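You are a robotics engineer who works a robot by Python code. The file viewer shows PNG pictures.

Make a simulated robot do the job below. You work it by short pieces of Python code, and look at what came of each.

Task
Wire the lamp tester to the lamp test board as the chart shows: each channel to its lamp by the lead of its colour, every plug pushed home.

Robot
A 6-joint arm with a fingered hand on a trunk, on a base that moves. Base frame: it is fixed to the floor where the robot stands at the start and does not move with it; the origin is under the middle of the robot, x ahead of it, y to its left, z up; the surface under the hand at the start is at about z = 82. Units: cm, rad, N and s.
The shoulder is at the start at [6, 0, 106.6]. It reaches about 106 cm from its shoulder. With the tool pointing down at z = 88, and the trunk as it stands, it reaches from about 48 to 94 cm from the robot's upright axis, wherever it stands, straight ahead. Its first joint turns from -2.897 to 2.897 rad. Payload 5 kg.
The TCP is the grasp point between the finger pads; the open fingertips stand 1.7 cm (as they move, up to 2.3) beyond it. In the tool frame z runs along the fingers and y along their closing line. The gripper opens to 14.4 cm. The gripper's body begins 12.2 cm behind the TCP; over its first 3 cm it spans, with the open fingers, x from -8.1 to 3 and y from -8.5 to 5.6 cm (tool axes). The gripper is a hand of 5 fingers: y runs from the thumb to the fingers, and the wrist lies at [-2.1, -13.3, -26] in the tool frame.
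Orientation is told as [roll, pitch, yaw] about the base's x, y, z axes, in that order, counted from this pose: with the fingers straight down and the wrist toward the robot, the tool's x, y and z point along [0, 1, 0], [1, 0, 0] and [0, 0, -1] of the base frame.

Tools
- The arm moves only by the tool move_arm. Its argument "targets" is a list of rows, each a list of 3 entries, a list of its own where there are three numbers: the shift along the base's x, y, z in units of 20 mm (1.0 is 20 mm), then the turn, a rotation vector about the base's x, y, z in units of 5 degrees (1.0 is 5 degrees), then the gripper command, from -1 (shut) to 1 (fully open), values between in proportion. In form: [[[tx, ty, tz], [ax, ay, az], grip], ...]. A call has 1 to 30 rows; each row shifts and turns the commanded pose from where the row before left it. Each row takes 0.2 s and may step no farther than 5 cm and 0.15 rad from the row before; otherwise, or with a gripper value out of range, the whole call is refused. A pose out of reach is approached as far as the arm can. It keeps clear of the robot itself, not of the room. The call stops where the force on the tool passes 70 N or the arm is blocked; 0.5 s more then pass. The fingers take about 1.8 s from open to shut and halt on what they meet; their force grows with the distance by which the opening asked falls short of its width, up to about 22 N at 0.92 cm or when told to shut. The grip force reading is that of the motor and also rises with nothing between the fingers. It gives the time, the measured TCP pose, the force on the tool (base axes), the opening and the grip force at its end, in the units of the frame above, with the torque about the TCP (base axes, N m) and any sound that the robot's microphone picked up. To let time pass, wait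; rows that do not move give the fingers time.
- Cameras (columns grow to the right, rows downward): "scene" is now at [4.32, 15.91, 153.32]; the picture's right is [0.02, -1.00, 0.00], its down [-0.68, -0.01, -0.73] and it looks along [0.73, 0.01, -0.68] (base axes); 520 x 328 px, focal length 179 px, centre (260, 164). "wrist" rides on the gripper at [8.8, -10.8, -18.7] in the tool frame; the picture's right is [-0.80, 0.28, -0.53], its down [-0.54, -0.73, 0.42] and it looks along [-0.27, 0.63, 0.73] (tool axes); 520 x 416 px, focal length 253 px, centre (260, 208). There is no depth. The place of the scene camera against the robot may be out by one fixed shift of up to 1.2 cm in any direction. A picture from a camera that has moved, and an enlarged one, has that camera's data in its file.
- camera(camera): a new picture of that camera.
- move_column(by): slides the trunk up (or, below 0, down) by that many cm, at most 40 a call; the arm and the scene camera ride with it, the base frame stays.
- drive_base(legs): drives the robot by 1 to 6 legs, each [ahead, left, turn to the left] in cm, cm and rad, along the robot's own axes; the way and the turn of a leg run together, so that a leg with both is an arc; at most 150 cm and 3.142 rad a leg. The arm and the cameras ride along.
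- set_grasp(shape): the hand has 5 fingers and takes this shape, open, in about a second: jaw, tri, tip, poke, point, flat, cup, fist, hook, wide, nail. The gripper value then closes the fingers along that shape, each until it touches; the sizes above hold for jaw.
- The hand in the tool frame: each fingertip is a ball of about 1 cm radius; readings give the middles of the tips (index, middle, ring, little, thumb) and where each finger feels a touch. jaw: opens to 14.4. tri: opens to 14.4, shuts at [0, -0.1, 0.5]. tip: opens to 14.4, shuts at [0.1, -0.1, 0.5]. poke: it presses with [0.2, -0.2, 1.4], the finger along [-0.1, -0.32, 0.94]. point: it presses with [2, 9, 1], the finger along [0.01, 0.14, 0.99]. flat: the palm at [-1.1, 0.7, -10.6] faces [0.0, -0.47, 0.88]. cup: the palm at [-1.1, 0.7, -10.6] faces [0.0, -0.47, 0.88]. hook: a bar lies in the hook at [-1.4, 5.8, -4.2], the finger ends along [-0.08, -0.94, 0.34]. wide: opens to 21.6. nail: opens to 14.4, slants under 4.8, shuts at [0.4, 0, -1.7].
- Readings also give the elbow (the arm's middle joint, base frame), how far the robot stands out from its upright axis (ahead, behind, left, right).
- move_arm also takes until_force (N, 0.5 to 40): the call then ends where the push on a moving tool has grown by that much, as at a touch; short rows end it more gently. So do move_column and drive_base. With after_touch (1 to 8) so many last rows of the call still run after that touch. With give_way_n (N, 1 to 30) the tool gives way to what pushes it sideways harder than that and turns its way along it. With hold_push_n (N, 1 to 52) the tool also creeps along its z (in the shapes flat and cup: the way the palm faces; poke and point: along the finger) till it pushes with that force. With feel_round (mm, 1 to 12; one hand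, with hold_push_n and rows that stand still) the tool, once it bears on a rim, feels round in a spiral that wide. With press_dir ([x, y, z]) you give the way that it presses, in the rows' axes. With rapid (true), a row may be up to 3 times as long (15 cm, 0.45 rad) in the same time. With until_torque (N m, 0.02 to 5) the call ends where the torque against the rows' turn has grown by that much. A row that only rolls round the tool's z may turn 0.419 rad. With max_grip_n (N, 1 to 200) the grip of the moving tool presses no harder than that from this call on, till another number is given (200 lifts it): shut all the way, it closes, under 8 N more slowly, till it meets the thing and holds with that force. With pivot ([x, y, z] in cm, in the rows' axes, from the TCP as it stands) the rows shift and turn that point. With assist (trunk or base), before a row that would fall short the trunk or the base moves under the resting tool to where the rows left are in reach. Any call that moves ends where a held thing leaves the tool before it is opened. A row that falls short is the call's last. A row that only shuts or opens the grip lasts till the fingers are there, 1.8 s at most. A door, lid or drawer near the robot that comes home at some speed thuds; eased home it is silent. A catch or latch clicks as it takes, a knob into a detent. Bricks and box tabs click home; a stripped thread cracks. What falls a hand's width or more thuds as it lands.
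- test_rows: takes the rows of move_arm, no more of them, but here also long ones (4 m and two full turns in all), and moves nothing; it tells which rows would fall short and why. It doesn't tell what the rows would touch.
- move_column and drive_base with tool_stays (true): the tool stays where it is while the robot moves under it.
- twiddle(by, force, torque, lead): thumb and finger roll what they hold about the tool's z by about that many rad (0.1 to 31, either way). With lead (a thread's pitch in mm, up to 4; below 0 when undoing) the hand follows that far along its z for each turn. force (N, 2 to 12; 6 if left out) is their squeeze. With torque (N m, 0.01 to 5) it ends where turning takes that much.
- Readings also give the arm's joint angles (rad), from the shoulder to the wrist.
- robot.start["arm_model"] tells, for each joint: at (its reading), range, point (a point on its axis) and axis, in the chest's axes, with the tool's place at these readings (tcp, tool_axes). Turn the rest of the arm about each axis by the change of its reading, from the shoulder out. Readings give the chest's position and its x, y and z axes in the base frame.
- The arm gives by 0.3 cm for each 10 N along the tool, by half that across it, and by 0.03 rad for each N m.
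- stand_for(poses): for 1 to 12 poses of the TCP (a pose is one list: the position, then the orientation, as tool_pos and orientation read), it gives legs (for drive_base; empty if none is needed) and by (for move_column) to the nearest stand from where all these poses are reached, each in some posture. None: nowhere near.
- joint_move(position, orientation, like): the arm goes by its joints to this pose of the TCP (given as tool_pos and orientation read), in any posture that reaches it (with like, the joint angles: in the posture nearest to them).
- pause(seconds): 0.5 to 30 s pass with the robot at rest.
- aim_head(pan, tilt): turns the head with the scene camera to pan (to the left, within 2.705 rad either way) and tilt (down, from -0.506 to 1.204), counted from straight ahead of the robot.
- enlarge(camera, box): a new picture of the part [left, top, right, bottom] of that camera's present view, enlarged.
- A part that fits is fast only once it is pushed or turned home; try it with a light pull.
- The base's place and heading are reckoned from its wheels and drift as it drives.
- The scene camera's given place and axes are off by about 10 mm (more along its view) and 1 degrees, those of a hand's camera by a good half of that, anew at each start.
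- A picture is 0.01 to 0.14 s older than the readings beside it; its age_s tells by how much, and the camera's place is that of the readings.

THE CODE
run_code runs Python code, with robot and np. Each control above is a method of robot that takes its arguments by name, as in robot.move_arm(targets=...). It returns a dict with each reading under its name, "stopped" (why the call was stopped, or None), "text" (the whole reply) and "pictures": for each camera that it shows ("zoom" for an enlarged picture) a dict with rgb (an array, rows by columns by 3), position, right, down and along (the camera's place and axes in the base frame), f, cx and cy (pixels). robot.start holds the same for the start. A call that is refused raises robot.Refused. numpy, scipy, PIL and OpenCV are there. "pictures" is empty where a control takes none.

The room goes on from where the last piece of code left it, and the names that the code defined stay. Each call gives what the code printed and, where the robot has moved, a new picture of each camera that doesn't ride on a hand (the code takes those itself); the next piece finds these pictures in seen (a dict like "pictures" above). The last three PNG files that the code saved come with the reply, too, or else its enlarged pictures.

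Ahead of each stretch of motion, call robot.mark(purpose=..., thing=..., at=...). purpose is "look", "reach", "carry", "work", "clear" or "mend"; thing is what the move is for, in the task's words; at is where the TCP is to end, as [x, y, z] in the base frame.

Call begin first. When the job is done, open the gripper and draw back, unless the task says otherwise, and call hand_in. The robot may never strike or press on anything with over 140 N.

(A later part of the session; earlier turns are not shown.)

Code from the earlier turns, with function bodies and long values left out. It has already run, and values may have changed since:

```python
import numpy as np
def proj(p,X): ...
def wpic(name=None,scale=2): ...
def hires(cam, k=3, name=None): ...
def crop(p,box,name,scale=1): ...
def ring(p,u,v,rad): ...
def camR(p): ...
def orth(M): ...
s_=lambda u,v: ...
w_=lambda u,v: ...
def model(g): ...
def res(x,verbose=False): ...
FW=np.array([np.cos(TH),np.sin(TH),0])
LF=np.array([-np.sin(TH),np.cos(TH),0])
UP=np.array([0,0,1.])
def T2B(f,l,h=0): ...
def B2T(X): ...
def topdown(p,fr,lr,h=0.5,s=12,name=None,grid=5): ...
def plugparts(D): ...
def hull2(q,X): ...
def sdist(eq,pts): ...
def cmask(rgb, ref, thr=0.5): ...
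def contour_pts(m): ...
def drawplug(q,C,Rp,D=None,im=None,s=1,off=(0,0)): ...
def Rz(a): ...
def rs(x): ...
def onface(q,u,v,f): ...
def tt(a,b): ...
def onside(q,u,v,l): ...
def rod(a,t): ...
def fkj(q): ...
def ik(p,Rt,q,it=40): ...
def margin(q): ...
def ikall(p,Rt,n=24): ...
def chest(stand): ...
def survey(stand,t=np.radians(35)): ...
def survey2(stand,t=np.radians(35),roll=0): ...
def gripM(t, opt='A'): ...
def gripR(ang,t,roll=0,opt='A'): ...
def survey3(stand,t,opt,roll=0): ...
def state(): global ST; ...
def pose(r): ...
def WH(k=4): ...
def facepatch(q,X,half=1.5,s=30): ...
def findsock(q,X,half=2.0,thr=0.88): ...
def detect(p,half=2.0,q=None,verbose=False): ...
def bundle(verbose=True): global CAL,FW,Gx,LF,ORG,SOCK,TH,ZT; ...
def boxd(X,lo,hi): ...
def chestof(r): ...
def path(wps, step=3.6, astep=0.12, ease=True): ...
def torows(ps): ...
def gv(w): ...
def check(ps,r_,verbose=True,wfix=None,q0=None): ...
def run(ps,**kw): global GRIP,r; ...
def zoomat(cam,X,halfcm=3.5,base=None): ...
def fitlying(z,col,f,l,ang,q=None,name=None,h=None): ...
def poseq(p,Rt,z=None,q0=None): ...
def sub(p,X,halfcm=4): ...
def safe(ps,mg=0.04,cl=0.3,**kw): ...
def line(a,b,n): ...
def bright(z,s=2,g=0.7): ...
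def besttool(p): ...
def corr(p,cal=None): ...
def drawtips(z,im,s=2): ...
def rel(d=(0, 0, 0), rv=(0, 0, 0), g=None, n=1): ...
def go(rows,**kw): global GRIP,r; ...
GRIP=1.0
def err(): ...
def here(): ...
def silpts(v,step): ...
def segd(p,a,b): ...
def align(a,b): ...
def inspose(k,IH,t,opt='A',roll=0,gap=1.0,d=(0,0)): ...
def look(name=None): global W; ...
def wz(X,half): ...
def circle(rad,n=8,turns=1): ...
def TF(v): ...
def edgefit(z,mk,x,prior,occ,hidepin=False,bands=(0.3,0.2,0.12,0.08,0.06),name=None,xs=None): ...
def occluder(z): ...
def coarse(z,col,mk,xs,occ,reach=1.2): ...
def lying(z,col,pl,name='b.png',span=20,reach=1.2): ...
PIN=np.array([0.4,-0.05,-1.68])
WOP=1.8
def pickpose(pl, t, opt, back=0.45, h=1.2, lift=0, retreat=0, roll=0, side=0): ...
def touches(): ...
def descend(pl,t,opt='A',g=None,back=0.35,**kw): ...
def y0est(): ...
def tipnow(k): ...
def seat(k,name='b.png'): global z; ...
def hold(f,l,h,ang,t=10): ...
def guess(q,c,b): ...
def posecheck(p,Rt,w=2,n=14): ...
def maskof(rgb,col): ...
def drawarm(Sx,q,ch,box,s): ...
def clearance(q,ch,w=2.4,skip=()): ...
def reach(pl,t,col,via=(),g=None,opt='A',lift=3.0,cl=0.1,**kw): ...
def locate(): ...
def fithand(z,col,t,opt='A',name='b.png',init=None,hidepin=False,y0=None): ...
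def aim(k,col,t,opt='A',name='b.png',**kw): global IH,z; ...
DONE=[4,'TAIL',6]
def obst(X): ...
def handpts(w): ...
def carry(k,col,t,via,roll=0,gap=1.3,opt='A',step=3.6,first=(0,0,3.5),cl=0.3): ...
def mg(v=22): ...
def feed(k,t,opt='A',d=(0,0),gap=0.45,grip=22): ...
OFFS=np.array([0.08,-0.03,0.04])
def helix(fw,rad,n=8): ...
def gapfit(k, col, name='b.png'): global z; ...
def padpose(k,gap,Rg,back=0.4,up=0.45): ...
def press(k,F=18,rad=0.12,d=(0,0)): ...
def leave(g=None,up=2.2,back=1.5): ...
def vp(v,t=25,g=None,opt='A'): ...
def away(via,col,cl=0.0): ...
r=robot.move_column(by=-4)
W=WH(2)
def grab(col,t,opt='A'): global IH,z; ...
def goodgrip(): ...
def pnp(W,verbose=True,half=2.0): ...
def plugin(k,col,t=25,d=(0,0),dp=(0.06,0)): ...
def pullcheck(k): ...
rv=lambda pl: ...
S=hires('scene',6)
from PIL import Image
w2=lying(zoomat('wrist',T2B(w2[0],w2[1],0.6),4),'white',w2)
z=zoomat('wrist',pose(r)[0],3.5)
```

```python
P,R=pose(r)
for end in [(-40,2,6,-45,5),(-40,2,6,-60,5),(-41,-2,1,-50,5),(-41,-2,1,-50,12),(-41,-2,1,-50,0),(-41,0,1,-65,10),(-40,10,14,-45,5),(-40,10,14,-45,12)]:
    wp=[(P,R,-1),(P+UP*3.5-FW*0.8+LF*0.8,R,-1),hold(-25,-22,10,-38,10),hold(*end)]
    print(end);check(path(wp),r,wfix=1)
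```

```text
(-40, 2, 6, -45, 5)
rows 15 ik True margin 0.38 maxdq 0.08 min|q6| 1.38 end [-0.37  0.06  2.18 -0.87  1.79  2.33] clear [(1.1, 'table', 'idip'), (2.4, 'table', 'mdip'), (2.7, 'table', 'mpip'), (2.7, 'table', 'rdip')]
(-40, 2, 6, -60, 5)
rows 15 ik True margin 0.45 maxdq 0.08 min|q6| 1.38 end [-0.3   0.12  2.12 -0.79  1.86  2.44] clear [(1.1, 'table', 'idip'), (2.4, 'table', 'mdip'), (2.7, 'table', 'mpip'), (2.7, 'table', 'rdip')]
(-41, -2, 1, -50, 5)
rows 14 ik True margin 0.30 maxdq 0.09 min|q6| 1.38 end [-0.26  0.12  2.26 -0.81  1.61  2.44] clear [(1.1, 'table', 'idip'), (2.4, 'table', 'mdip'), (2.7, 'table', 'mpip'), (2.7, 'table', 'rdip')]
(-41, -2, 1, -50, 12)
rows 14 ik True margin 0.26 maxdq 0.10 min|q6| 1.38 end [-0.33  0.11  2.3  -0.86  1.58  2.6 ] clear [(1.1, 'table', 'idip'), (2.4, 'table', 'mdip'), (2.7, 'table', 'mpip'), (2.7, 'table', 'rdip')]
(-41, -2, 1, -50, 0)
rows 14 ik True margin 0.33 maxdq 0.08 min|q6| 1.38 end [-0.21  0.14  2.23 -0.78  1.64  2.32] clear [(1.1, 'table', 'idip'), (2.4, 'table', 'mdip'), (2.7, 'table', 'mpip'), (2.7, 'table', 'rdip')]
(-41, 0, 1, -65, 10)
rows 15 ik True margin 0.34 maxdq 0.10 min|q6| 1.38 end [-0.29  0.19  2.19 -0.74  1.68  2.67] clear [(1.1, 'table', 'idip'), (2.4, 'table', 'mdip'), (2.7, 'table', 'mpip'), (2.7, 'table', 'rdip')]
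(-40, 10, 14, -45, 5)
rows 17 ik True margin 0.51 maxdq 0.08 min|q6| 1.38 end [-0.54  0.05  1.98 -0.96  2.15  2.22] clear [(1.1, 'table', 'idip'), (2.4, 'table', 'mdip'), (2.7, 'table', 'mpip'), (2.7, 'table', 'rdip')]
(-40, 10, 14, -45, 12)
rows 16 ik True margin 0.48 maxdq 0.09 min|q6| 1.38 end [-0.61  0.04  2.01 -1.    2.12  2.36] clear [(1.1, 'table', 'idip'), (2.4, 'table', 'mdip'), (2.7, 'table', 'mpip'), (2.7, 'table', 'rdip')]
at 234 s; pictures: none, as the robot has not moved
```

```python
for pl in [(-41,-1,115),(-41,-1,135),(-41,-1,155),(-41,2,115)]:
    print(pl);print(posecheck(*pickpose(pl,25,'A')))
wp=[(P,R,-1),(P+UP*3.5-FW*0.8+LF*0.8,R,-1),hold(-26,-24,7,-38,10),hold(-38,-10,7,-50,8),hold(-41,2,5,-62,8)]
ps=path(wp);safe(ps,wfix=1)
robot.mark(purpose='mend',thing='loose plug of the white lead, to the free front of the table',at=hold(-41,2,1,-62,8)[0].tolist())
run(ps)
S=hires('scene',6);topdown(S,(-50,8),(-45,45),s=14,name='td.png');look('a.png')
```

```text
(-41, -1, 115)
    [ 0.65 -0.04  2.55  0.7   1.12 -1.98] margin 0.02 [(3.7, 'table', 'ipip'), (3.8, 'table', 'tmcp'), (5.0, 'table', 'pe')]
    [ 0.65 -0.04  2.55 -1.83 -1.12  1.77] margin 0.02 [(3.7, 'table', 'ipip'), (3.8, 'table', 'tmcp'), (5.0, 'table', 'pe')]
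None
(-41, -1, 135)
    [ 0.57  0.11  2.37  0.47  1.3  -2.13] margin 0.19 [(3.7, 'table', 'ipip'), (3.8, 'table', 'tmcp'), (5.0, 'table', 'pe')]
    [ 0.57  0.11  2.37 -1.94 -1.3   1.74] margin 0.19 [(3.7, 'table', 'ipip'), (3.8, 'table', 'tmcp'), (5.0, 'table', 'pe')]
None
(-41, -1, 155)
    [ 0.47  0.22  2.22  0.26  1.46 -2.28] margin 0.34 [(3.7, 'table', 'ipip'), (3.8, 'table', 'tmcp'), (5.0, 'table', 'pe')]
    [ 0.47  0.22  2.22 -2.04 -1.46  1.71] margin 0.34 [(3.7, 'table', 'ipip'), (3.8, 'table', 'tmcp'), (5.0, 'table', 'pe')]
None
(-41, 2, 115)
    [ 0.57 -0.08  2.59  0.77  1.07 -1.93] margin -0.03 [(3.7, 'table', 'ipip'), (3.8, 'table', 'tmcp'), (5.0, 'table', 'pe')]
    [ 0.57 -0.08  2.59 -1.8  -1.07  1.78] margin -0.03 [(3.7, 'table', 'ipip'), (3.8, 'table', 'tmcp'), (5.0, 'table', 'pe')]
None
rows 15 ik True margin 0.37 maxdq 0.10 min|q6| 1.38 end [-0.33  0.11  2.16 -0.77  1.82  2.55] clear [(1.1, 'table', 'idip'), (2.4, 'table', 'mdip'), (2.7, 'table', 'mpip'), (2.7, 'table', 'rdip')]
t 237.8 pos [51.39, 23.07, 85.41] ori [0.139, 0.001, -2.511] F [1.0, 0.3, -0.3] T [-0.03, 0.04, 0.0] w 0.7 gf 19.7 stop None
  table frame [-41.18   2.04   3.28] miss [-0.05 -0.09  0.  ] [ 1. -0. -6.] q [-0.318, 0.112, 0.0, 2.157, -0.775, 1.815, 2.543]
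pnp: no sockets
at 238 s; pictures: scene, td.png, a.png
```

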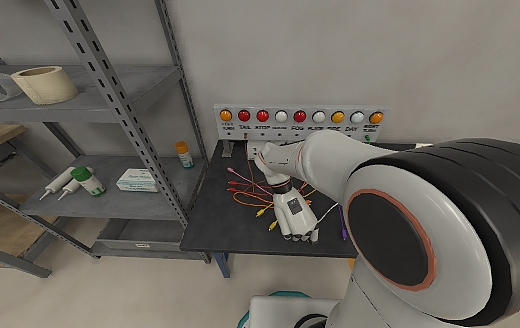

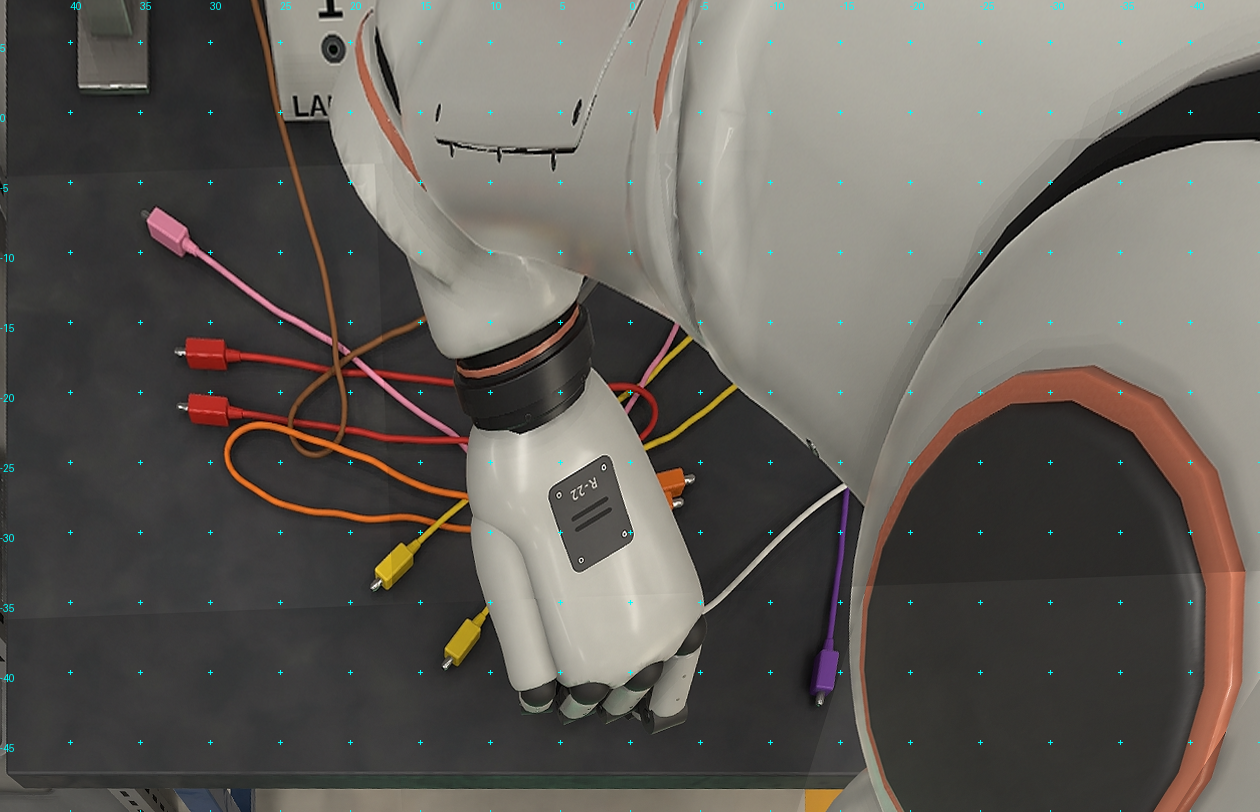

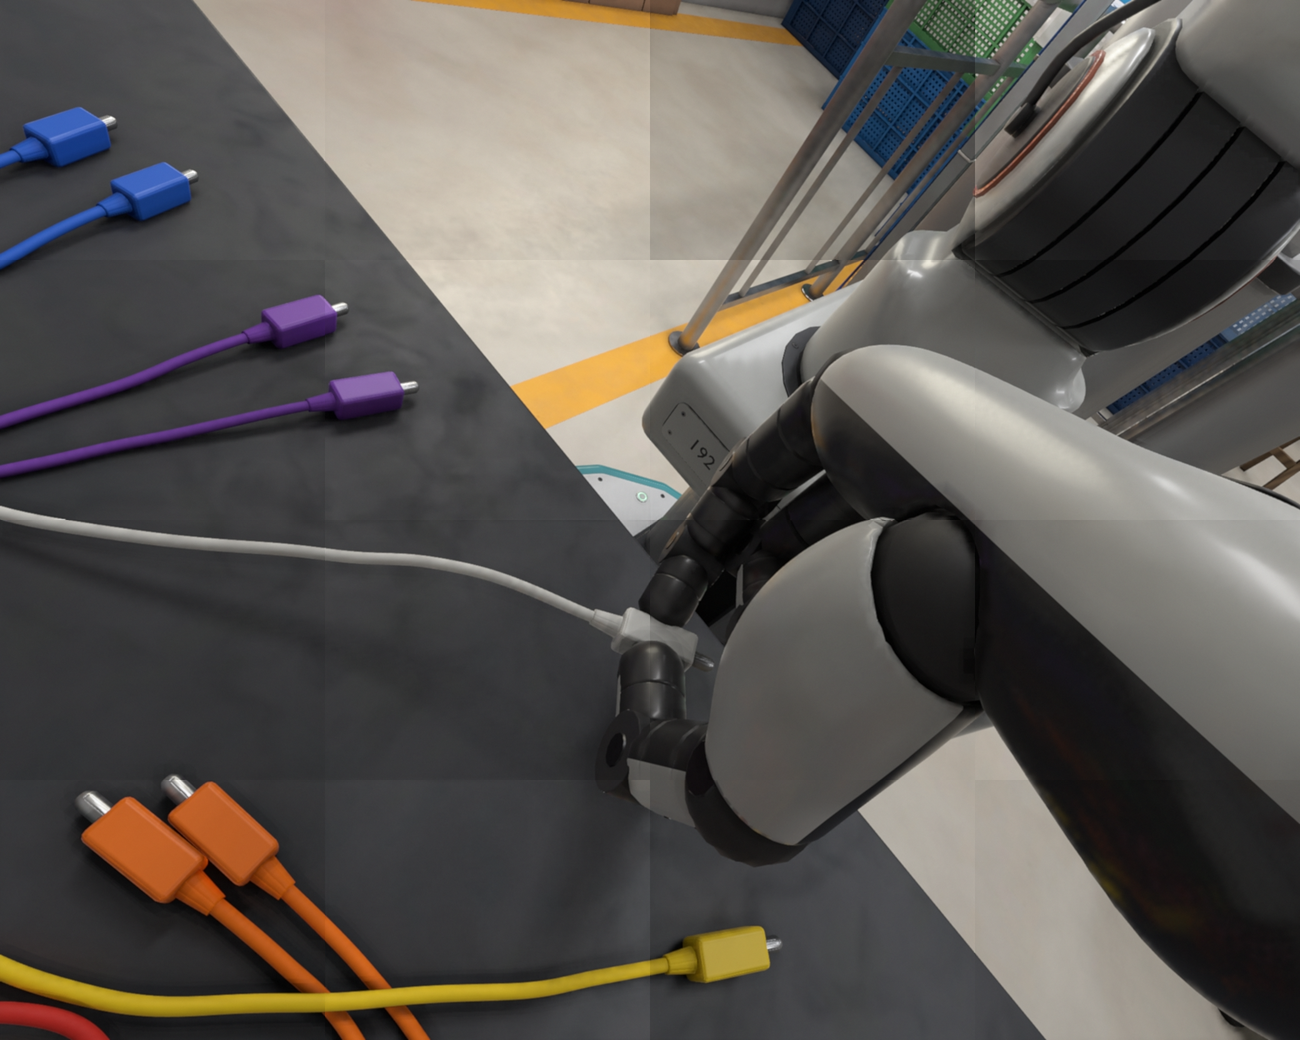

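```python
A=hold(-40.3,1.2,2.0,-44,12);B=hold(-40.3,1.2,0.8,-44,12)
ps=path([(*pose(r),-1),A])+line(A,B,4)[1:];safe(ps,wfix=1,cl=0.0)
run(ps,until_force=2.5)
print(touches())
H1=pickpose((-7,2.3,25),10,'A',back=0,lift=4)
pre,wp=leave(g=gv(2.0),up=3,back=0)
ps=pre+path(wp+[vp((-24,2,8,-10,10),g=gv(1.6)),(*H1,gv(1.6))])[1:];check(ps,r,wfix=1.6)
```

```text
rows 8 ik True margin 0.28 maxdq 0.07 min|q6| 1.57 end [-0.42  0.13  2.28 -0.86  1.57  2.59] clear [(0.9, 'table', 'idip'), (2.2, 'table', 'mdip'), (2.5, 'table', 'rdip'), (2.5, 'table', 'rpip')]
t 240.7 pos [52.41, 22.37, 81.32] ori [0.209, 0.002, -2.19] F [-0.8, -0.1, 1.6] T [-0.02, 0.0, 0.0] w 0.74 gf 19.9 stop stopped in row 8: the force on the tool changed by as much as was asked; the commanded pose now lies on the row's line, as far along as the tool got
  table frame [-40.27   1.2   -0.81] miss [0.09 0.02 0.12] [ 2. -1.  1.] q [-0.419, 0.126, 0.0, 2.283, -0.862, 1.573, 2.588]
[(0, array([-40.71,   0.84,   0.48])), (4, array([-39.91,   1.79,   0.62]))]
rows 15 ik True margin 0.28 maxdq 0.11 min|q6| 1.00 end [-0.21  0.42  1.74 -1.1   1.    1.67] clear [(1.0, 'table', 'idip'), (2.3, 'table', 'mdip'), (2.6, 'plug', 'ttip'), (2.7, 'table', 'mpip')]
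at 241 s; pictures: scene
```

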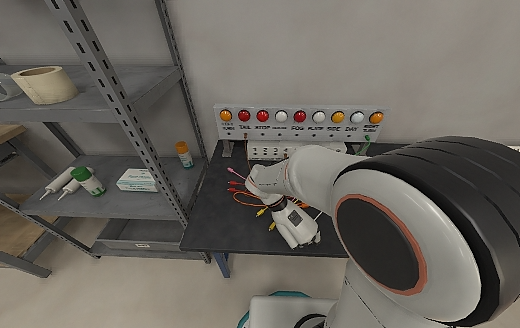

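```python
H1=pickpose((-8,2.6,25),10,'A',back=0,lift=4.5)
ps=pre+path(wp+[vp((-24,2,8,-10,10),g=gv(1.6)),(*H1,gv(1.4))])[1:];safe(ps,wfix=1.6)
robot.mark(purpose='reach',thing='pink lead, behind its plug by the tester',at=pickpose((-7,2.3,25),10,'A',back=0)[0].tolist())
run(ps);look('a.png');topdown(W,(-24,2),(-14,20),s=36,name='td.png')
S=hires('scene',6);topdown(S,(-50,8),(-45,45),s=14,name='s.png')
```

```text
rows 15 ik True margin 0.28 maxdq 0.11 min|q6| 1.00 end [-0.22  0.39  1.77 -1.1   1.    1.68] clear [(1.0, 'table', 'idip'), (2.3, 'table', 'mdip'), (2.7, 'table', 'mpip'), (2.7, 'table', 'rdip')]
t 245.4 pos [84.04, 28.26, 85.97] ori [0.178, -0.003, -0.991] F [0.8, 0.0, -0.9] T [0.02, 0.01, -0.03] w 1.48 gf 0.0 stop None
  table frame [-8.12  2.38  3.84] miss [-0.03 -0.14 -0.13] [-1. -5. -4.] q [-0.216, 0.384, 0.0, 1.78, -1.108, 0.997, 1.693]
pnp [3, 5, 8, 9, 'REVERSE', 'FOG', 'PLATE', 'SIDE', 'DAY'] shift [ 0.11 -0.    0.  ] rot [-1.2  0.4 -1.1] rms 0.47
at 245 s; pictures: scene, a.png, td.png, s.png
```

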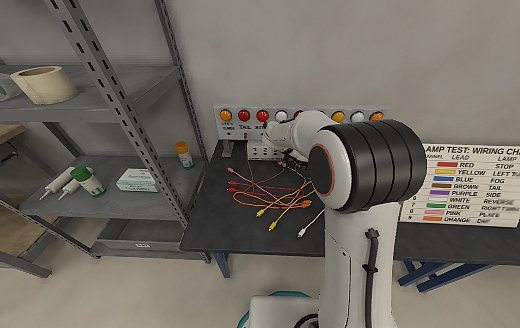

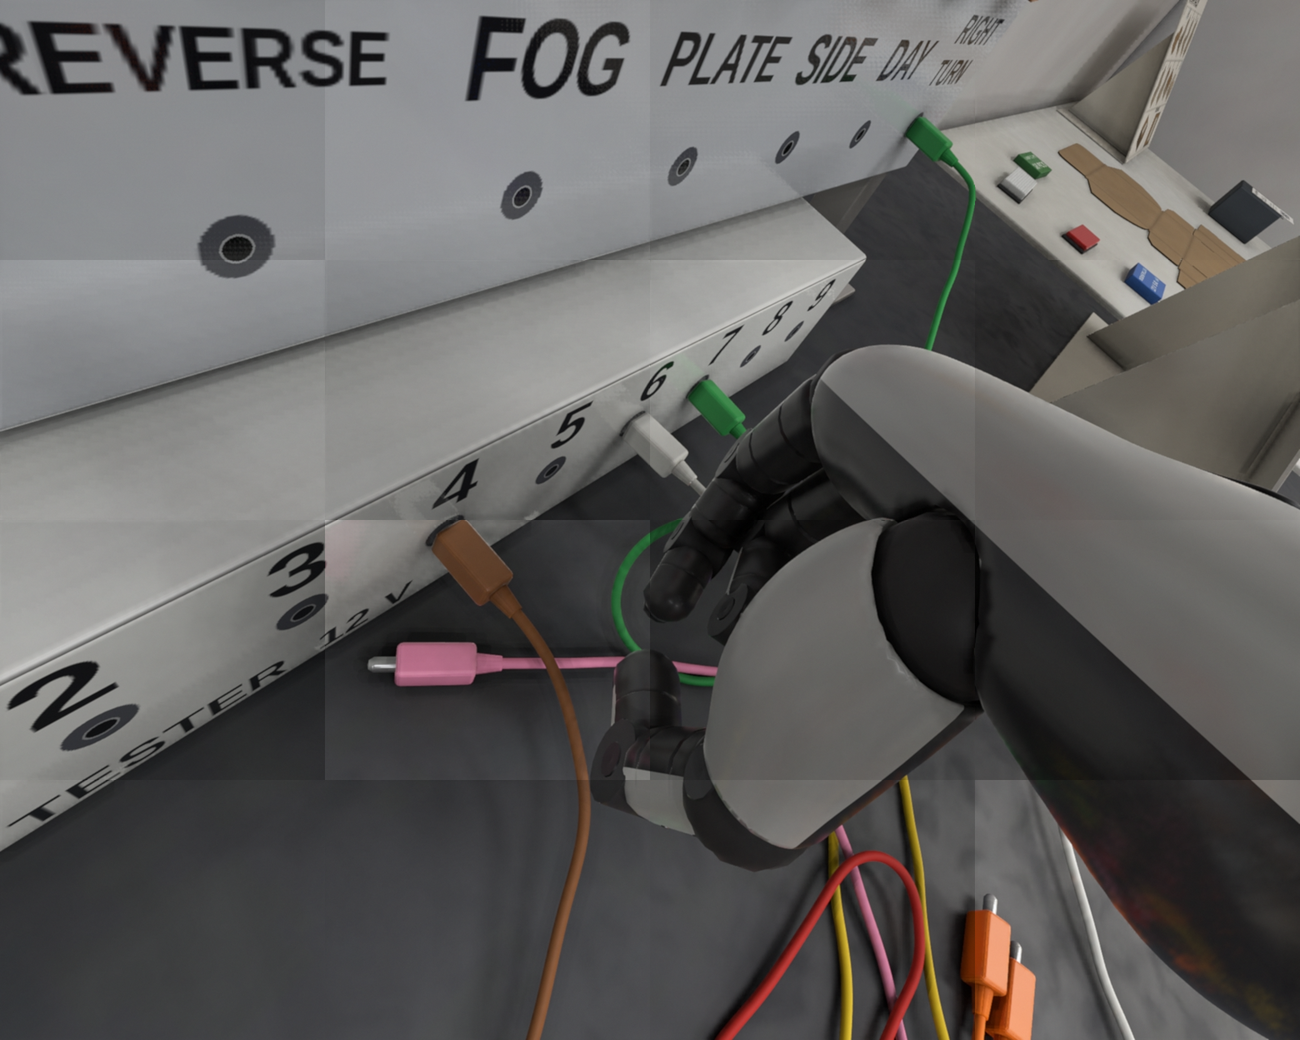

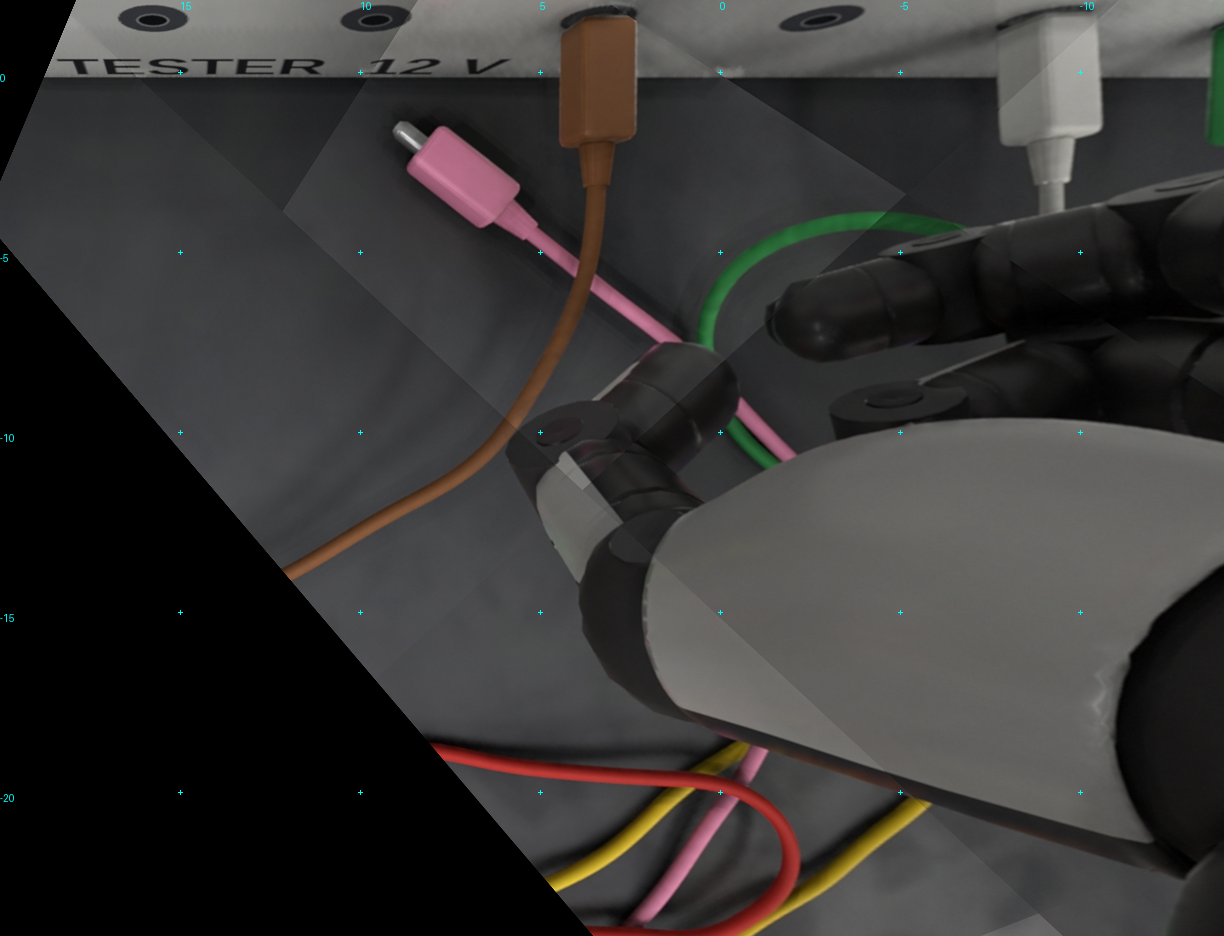

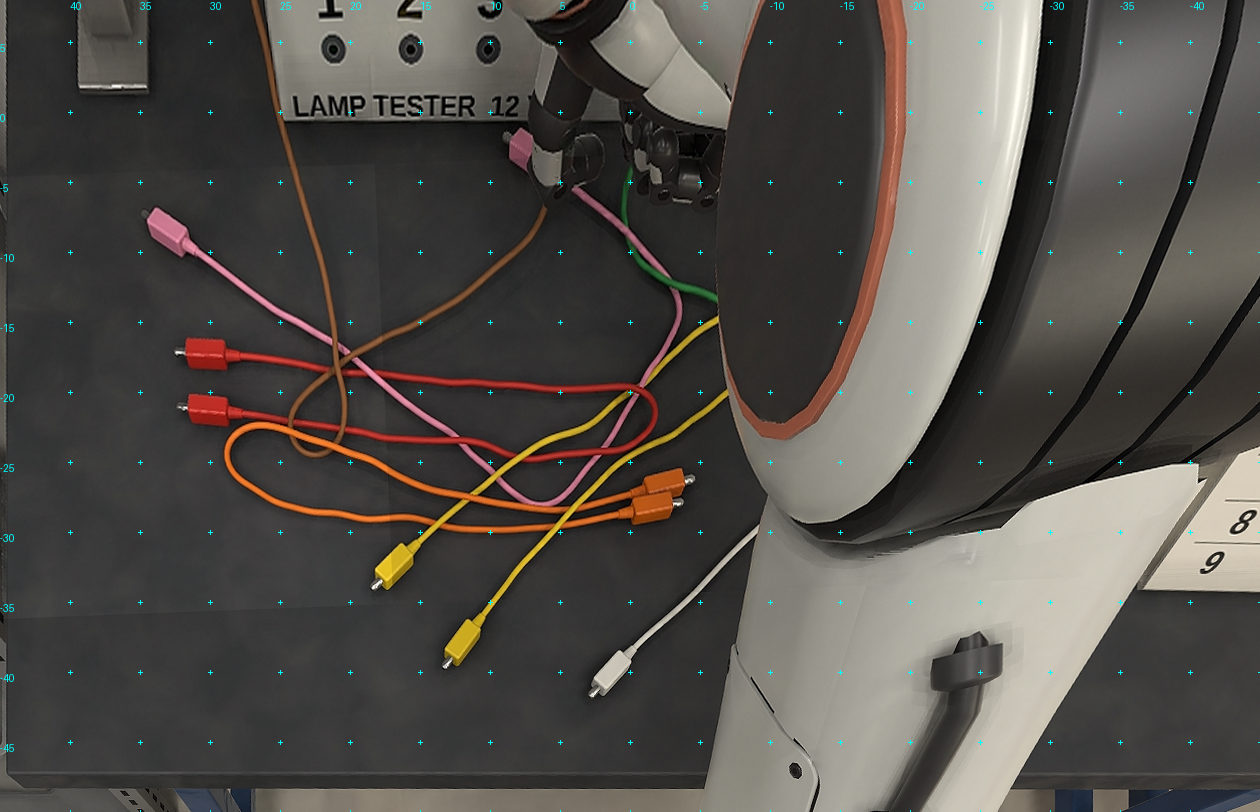

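```python
zz=zoomat('wrist',T2B(-6.6,2.5,0.4),3);q=corr(zz)
im=bright(zz,1.5);im.save('b.png')
from PIL import ImageDraw
d=ImageDraw.Draw(im)
pl=(-6.5,2.55,42)
for X in [T2B(pl[0],pl[1],0.45)]:
    u=proj(q,X);u=np.ravel(u);d.ellipse([u[0]*1.5-4,u[1]*1.5-4,u[0]*1.5+4,u[1]*1.5+4],outline='cyan')
im.save('b.png')
posecheck(*pickpose(pl,10,'A',back=0,h=0.8))
```

```text
[-0.15  0.43  1.85 -1.12  0.65  1.64] margin 0.71 [(0.9, 'plug', 'ipip'), (1.6, 'tester', 'ipip'), (2.6, 'tester', 'imcp')]
    [-0.15  0.43  1.85  2.36 -0.65 -1.17] margin 0.51 [(0.9, 'plug', 'ipip'), (1.6, 'tester', 'ipip'), (2.6, 'tester', 'imcp')]
at 245 s; pictures: b.png
```

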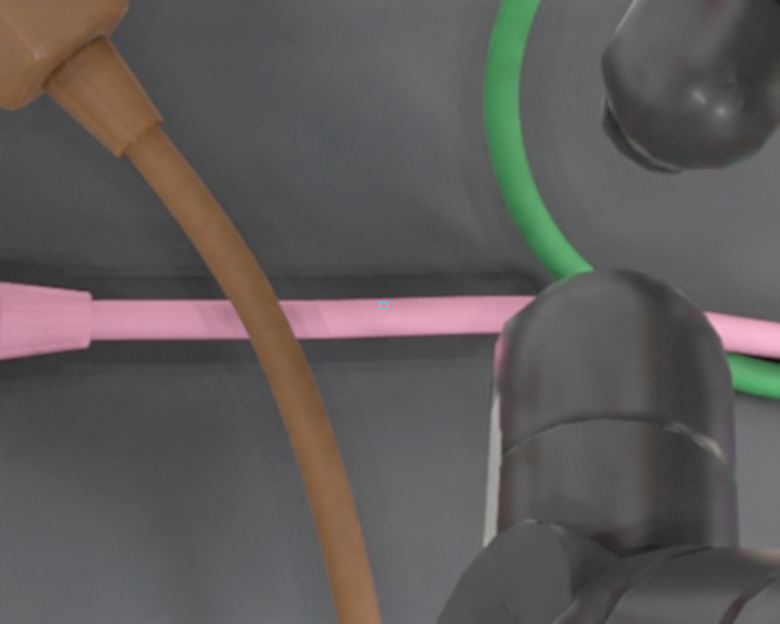

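```python
pl=(-6.65,2.5,42);g=gv(1.4)
ps=path([here(),(*pickpose(pl,10,'A',back=0,h=1.0,lift=1.3),g)]);safe(ps,wfix=1.4);run(ps)
descend(pl,10,g=g,back=0,h=1.0)
go(rel(g=-1,n=3),max_grip_n=mg(15));print(touches())
look('a.png');z=zoomat('wrist',pose(r)[0],4);bright(z,1.5).save('b.png')
```

```text
rows 4 ik True margin 0.71 maxdq 0.11 min|q6| 0.67 end [-0.15  0.4   1.85 -1.09  0.67  1.59] clear [(1.4, 'plug', 'ipip'), (2.0, 'tester', 'ipip'), (2.4, 'table', 'idip'), (2.8, 'plug', 'ttip')]
t 246.9 pos [85.29, 28.56, 82.69] ori [0.173, 0.001, -0.685] F [0.6, 0.7, 0.4] T [-0.02, 0.04, 0.04] w 1.48 gf 0.1 stop None
  table frame [-6.84  2.49  0.56] miss [-0.16  0.07 -0.01] [-1.  2.  5.] q [-0.148, 0.389, 0.0, 1.861, -1.08, 0.661, 1.587]
rows 10 ik True margin 0.71 maxdq 0.02 min|q6| 0.64 end [-0.15  0.43  1.86 -1.13  0.64  1.66] clear [(0.6, 'table', 'idip'), (0.8, 'plug', 'ipip'), (1.7, 'tester', 'ipip'), (1.9, 'table', 'mdip')]
t 249.5 pos [85.49, 28.37, 81.44] ori [0.173, -0.001, -0.685] F [0.7, 1.1, 1.1] T [-0.03, -0.02, 0.01] w 1.5 gf 0.0 stop stopped in row 10: the force on the tool changed by as much as was asked; the commanded pose now lies on the row's line, as far along as the tool got
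  table frame [-6.67  2.27 -0.69] miss [ 0.04 -0.12  0.59] [-2.  0.  5.] q [-0.145, 0.417, 0.0, 1.861, -1.108, 0.642, 1.63]
  pinch [-6.63  2.38  1.04] touches [(4, array([-7.49,  2.78, -0.09]))] [0.42, 1.81, -1.57] [0.29, -1.93, -1.82]
t 251.2 pos [85.49, 28.35, 81.43] ori [0.173, 0.001, -0.685] F [0.5, -1.1, 0.6] T [-0.01, -0.01, 0.03] w 0.0 gf 6.5 stop None
  pinch [-6.63  2.36  1.03] tips [0.51, 0.77, -1.5] [0.38, -1.04, -1.81] touch None ['mean force: [-0.04, 0.08, 1.04]']
[]
pnp [3, 5, 'PLATE', 'SIDE', 'DAY'] shift [0.12 0.03 0.06] rot [ 0.5 -0.3 -0.8] rms 0.34
at 251 s; pictures: scene, a.png, b.png
```

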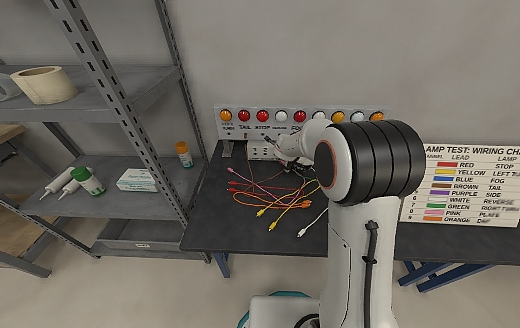

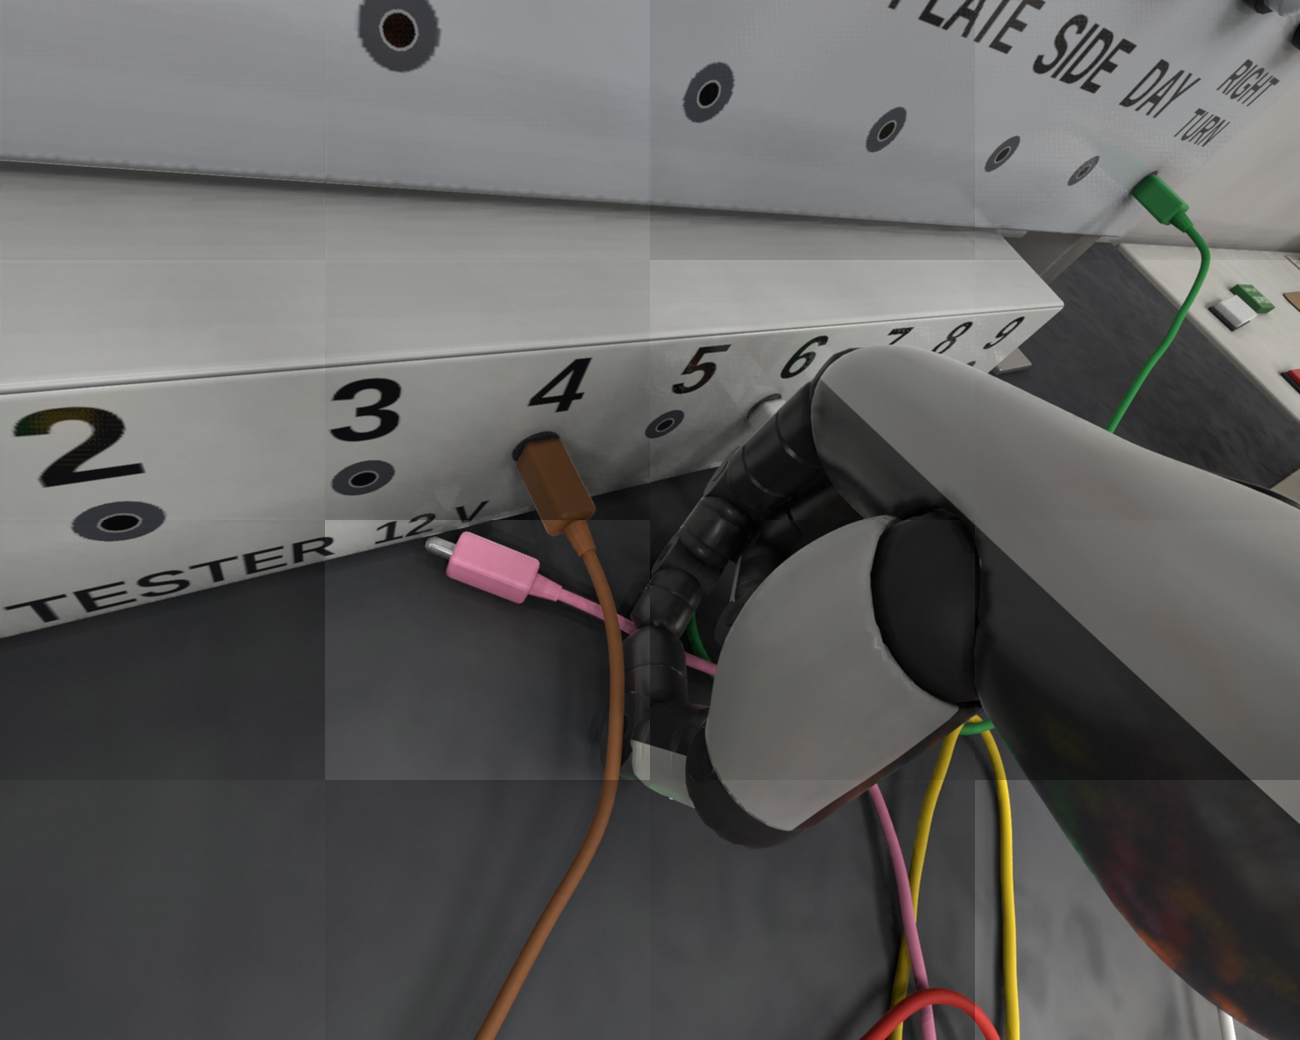

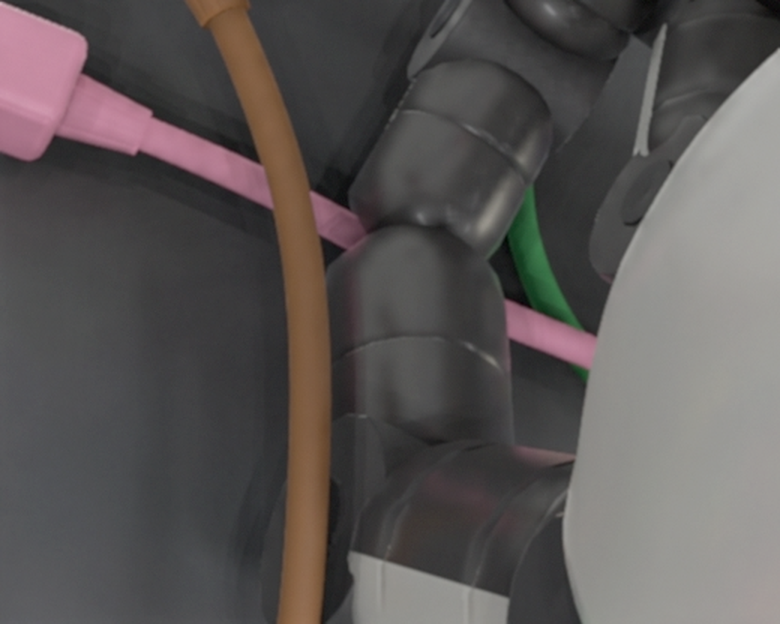

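```python
wp=[(*pose(r),-1),hold(-8.8,0.2,1.8,38,10),hold(-11.5,-1,5,32,10),hold(-13,0,8.5,32,10)]
ps=path(wp,step=2.0);safe(ps,wfix=0.5,cl=0.2)
robot.mark(purpose='carry',thing='pink lead, its plug out from under the brown plug to a free spot',at=hold(-13,8,1,55)[0].tolist())
run(ps);look('a.png')
```

```text
rows 7 ik True margin 0.59 maxdq 0.05 min|q6| 0.64 end [-0.16  0.18  1.98 -1.07  0.87  1.58] clear [(0.4, 'plug', 'ipip'), (1.2, 'table', 'idip'), (2.2, 'plug', 'idip'), (2.2, 'tester', 'ipip')]
t 253.2 pos [79.46, 25.19, 88.92] ori [0.178, -0.001, -0.868] F [-0.1, -0.2, -0.9] T [0.0, 0.0, 0.01] w 0.0 gf 7.1 stop None
  table frame [-13.1    0.01   6.79] miss [-0.06  0.1   0.02] [ 1. -3. -3.] q [-0.164, 0.18, 0.0, 1.981, -1.068, 0.871, 1.588]
pnp [3, 5, 8, 9, 'FOG', 'PLATE', 'SIDE', 'DAY'] shift [ 0.13 -0.01  0.03] rot [ 0.   0.1 -1.4] rms 0.44
at 253 s; pictures: scene, a.png
```

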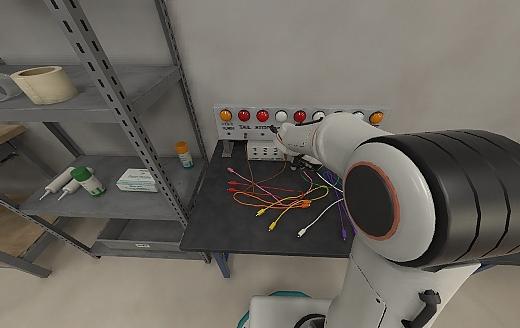

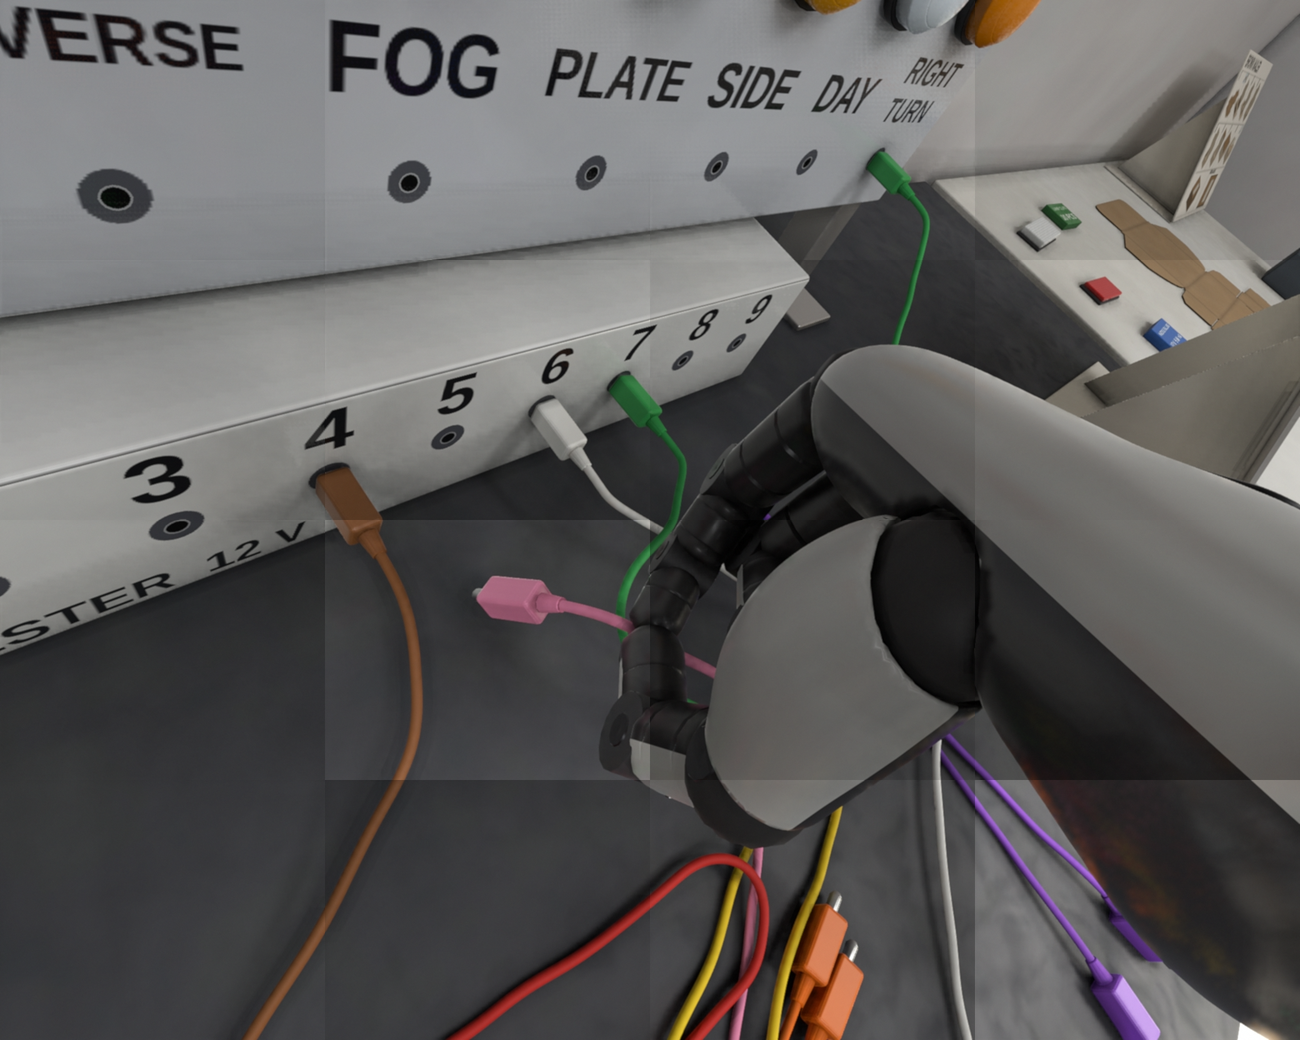

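```python
wp=[(*pose(r),-1),hold(-13.5,4.5,9.3,45,10),hold(-12.2,9,6.5,56,10),hold(-12.6,8.8,3.2,58,10),hold(-13,8.3,1.9,58,10)]
ps=path(wp,step=2.2);safe(ps,wfix=0.5,cl=0.2)
run(ps);look('a.png');topdown(W,(-24,2),(-4,30),s=36,name='td.png')
```

```text
rows 8 ik True margin 0.48 maxdq 0.09 min|q6| 0.46 end [-0.21  0.25  2.08 -1.12  0.46  1.59] clear [(2.0, 'table', 'idip'), (3.1, 'plug', 'ipip'), (3.4, 'table', 'mdip'), (3.7, 'table', 'mpip')]
t 255.5 pos [78.34, 33.29, 82.3] ori [0.173, 0.006, -0.409] F [0.9, -0.5, 0.7] T [-0.01, -0.01, 0.03] w 0.0 gf 6.7 stop None
  table frame [-13.02   8.19   0.17] miss [-0.01  0.   -0.  ] [1. 6. 2.] q [-0.206, 0.248, 0.0, 2.082, -1.091, 0.454, 1.559]
pnp [1, 2, 3, 5, 9, 'FOG', 'PLATE', 'SIDE', 'DAY'] shift [ 0.11 -0.1  -0.04] rot [-0.2 -0.6 -0.4] rms 0.91
at 256 s; pictures: scene, a.png, td.png
```

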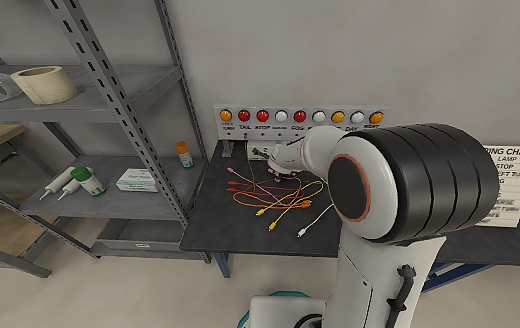

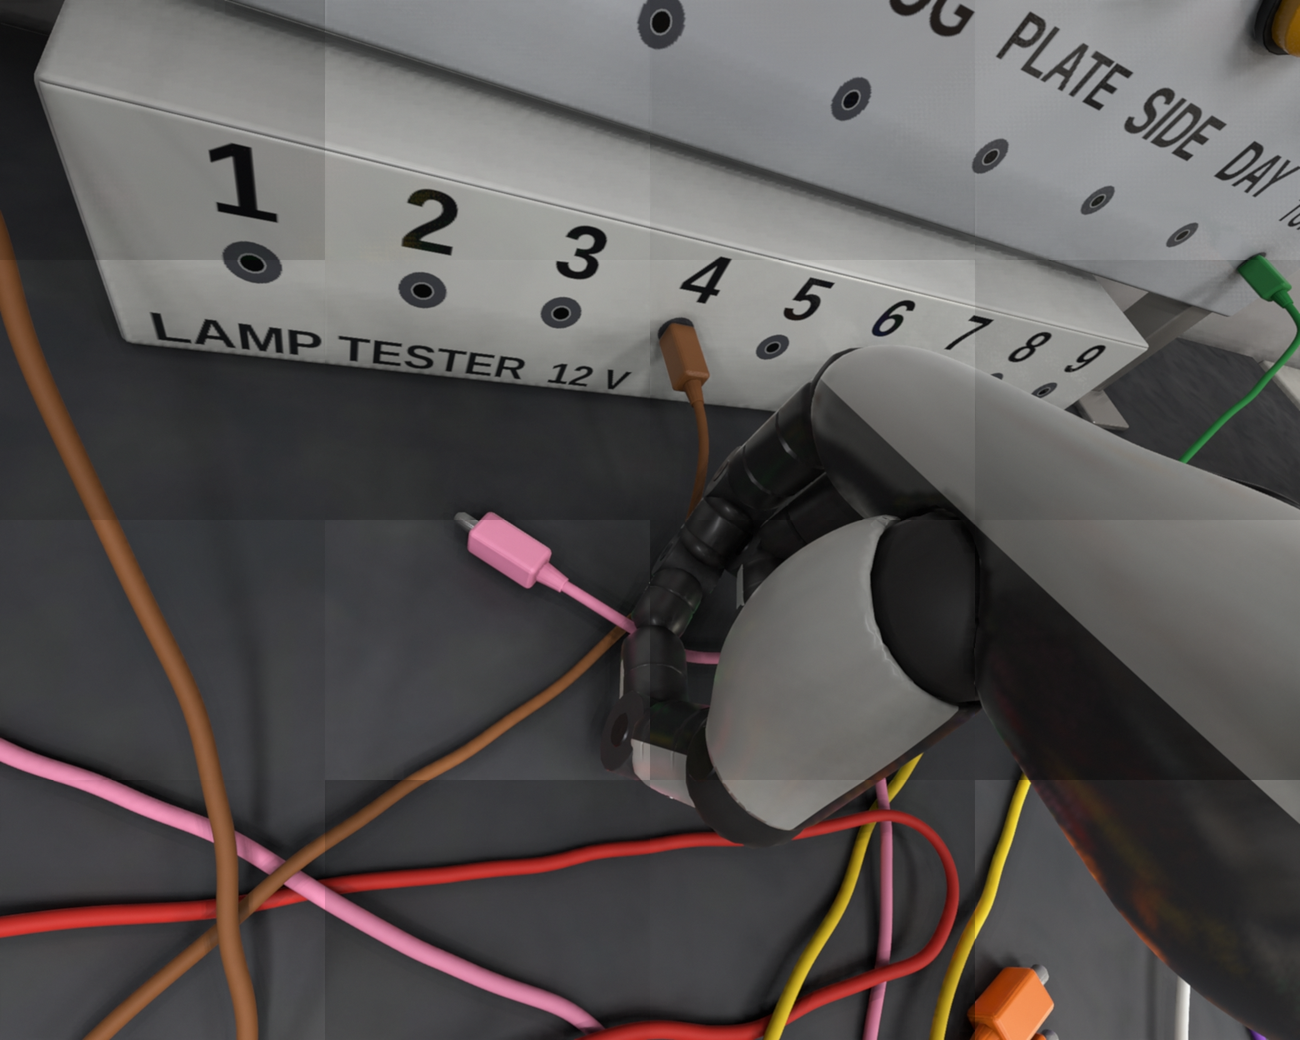

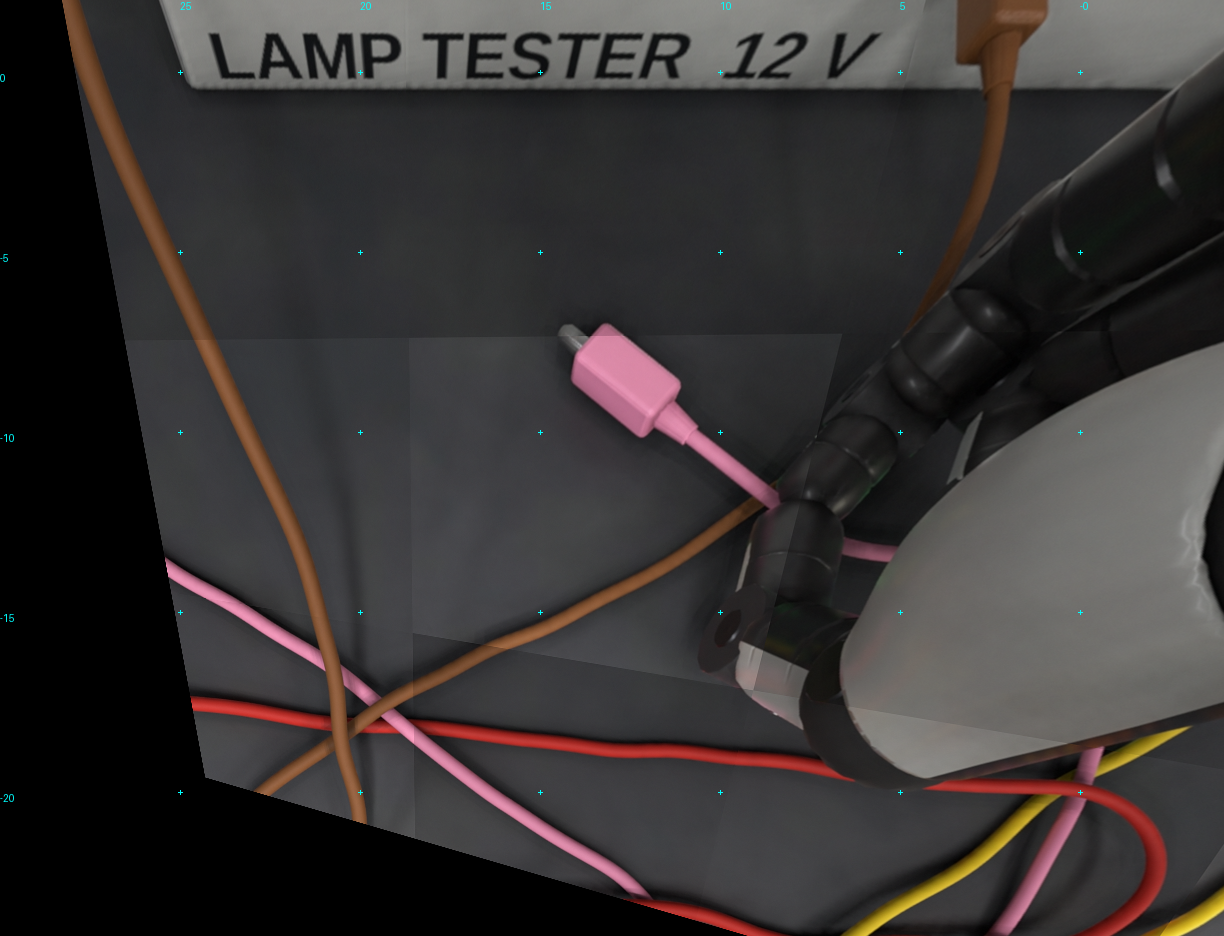

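```python
pA=(-8.6,12.7,53)
posecheck(*pickpose(pA,25,'A'))
pre,wp=leave(g=gv(1.6),up=2.0,back=0)
H1=pickpose(pA,25,'A',lift=3.0)
ps=pre+path(wp+[(*H1,gv(2.0))])[1:];safe(ps,cl=0.0,wfix=2)
robot.mark(purpose='reach',thing='plug of the pink lead',at=pickpose(pA,25,'A')[0].tolist())
run(ps);look('a.png')
pA=lying(zoomat('wrist',T2B(pA[0],pA[1],0.6),4),'pink',pA,span=30,reach=2)
```

```text
[-0.22  0.33  2.07 -1.58  0.29  2.36] margin 0.50 [(0.6, 'plug', 'ipip'), (3.0, 'plug', 'imcp'), (3.2, 'plug', 'idip')]
    [-0.22  0.33  2.07  1.71 -0.29 -0.63] margin 0.50 [(0.6, 'plug', 'ipip'), (3.0, 'plug', 'imcp'), (3.2, 'plug', 'idip')]
rows 6 ik True margin 0.49 maxdq 0.28 min|q6| 0.31 end [-0.22  0.27  2.05 -1.32  0.31  2.09] clear [(2.0, 'table', 'idip'), (2.5, 'plug', 'ipip'), (2.7, 'plug', 'idip'), (3.4, 'table', 'mdip')]
t 258.0 pos [82.04, 38.39, 84.55] ori [0.44, 0.002, -0.5] F [-0.1, 0.3, 0.1] T [-0.02, 0.0, -0.02] w 1.92 gf 0.0 stop None
  table frame [-8.61 12.69  2.42] miss [-0.    0.1  -0.09] [ 4.  0. -2.] q [-0.22, 0.272, 0.0, 2.059, -1.333, 0.298, 2.105]
pnp [1, 2, 3, 8, 9, 'STOP', 'REVERSE', 'FOG', 'PLATE', 'SIDE', 'DAY'] shift [ 0.1 -0.1  0. ] rot [-0.9  0.   0. ] rms 0.43
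pink lies at [-8.71 12.78] angle 77.1 [45, 12, 34] rms 0.019
at 258 s; pictures: scene, a.png, b.png
```

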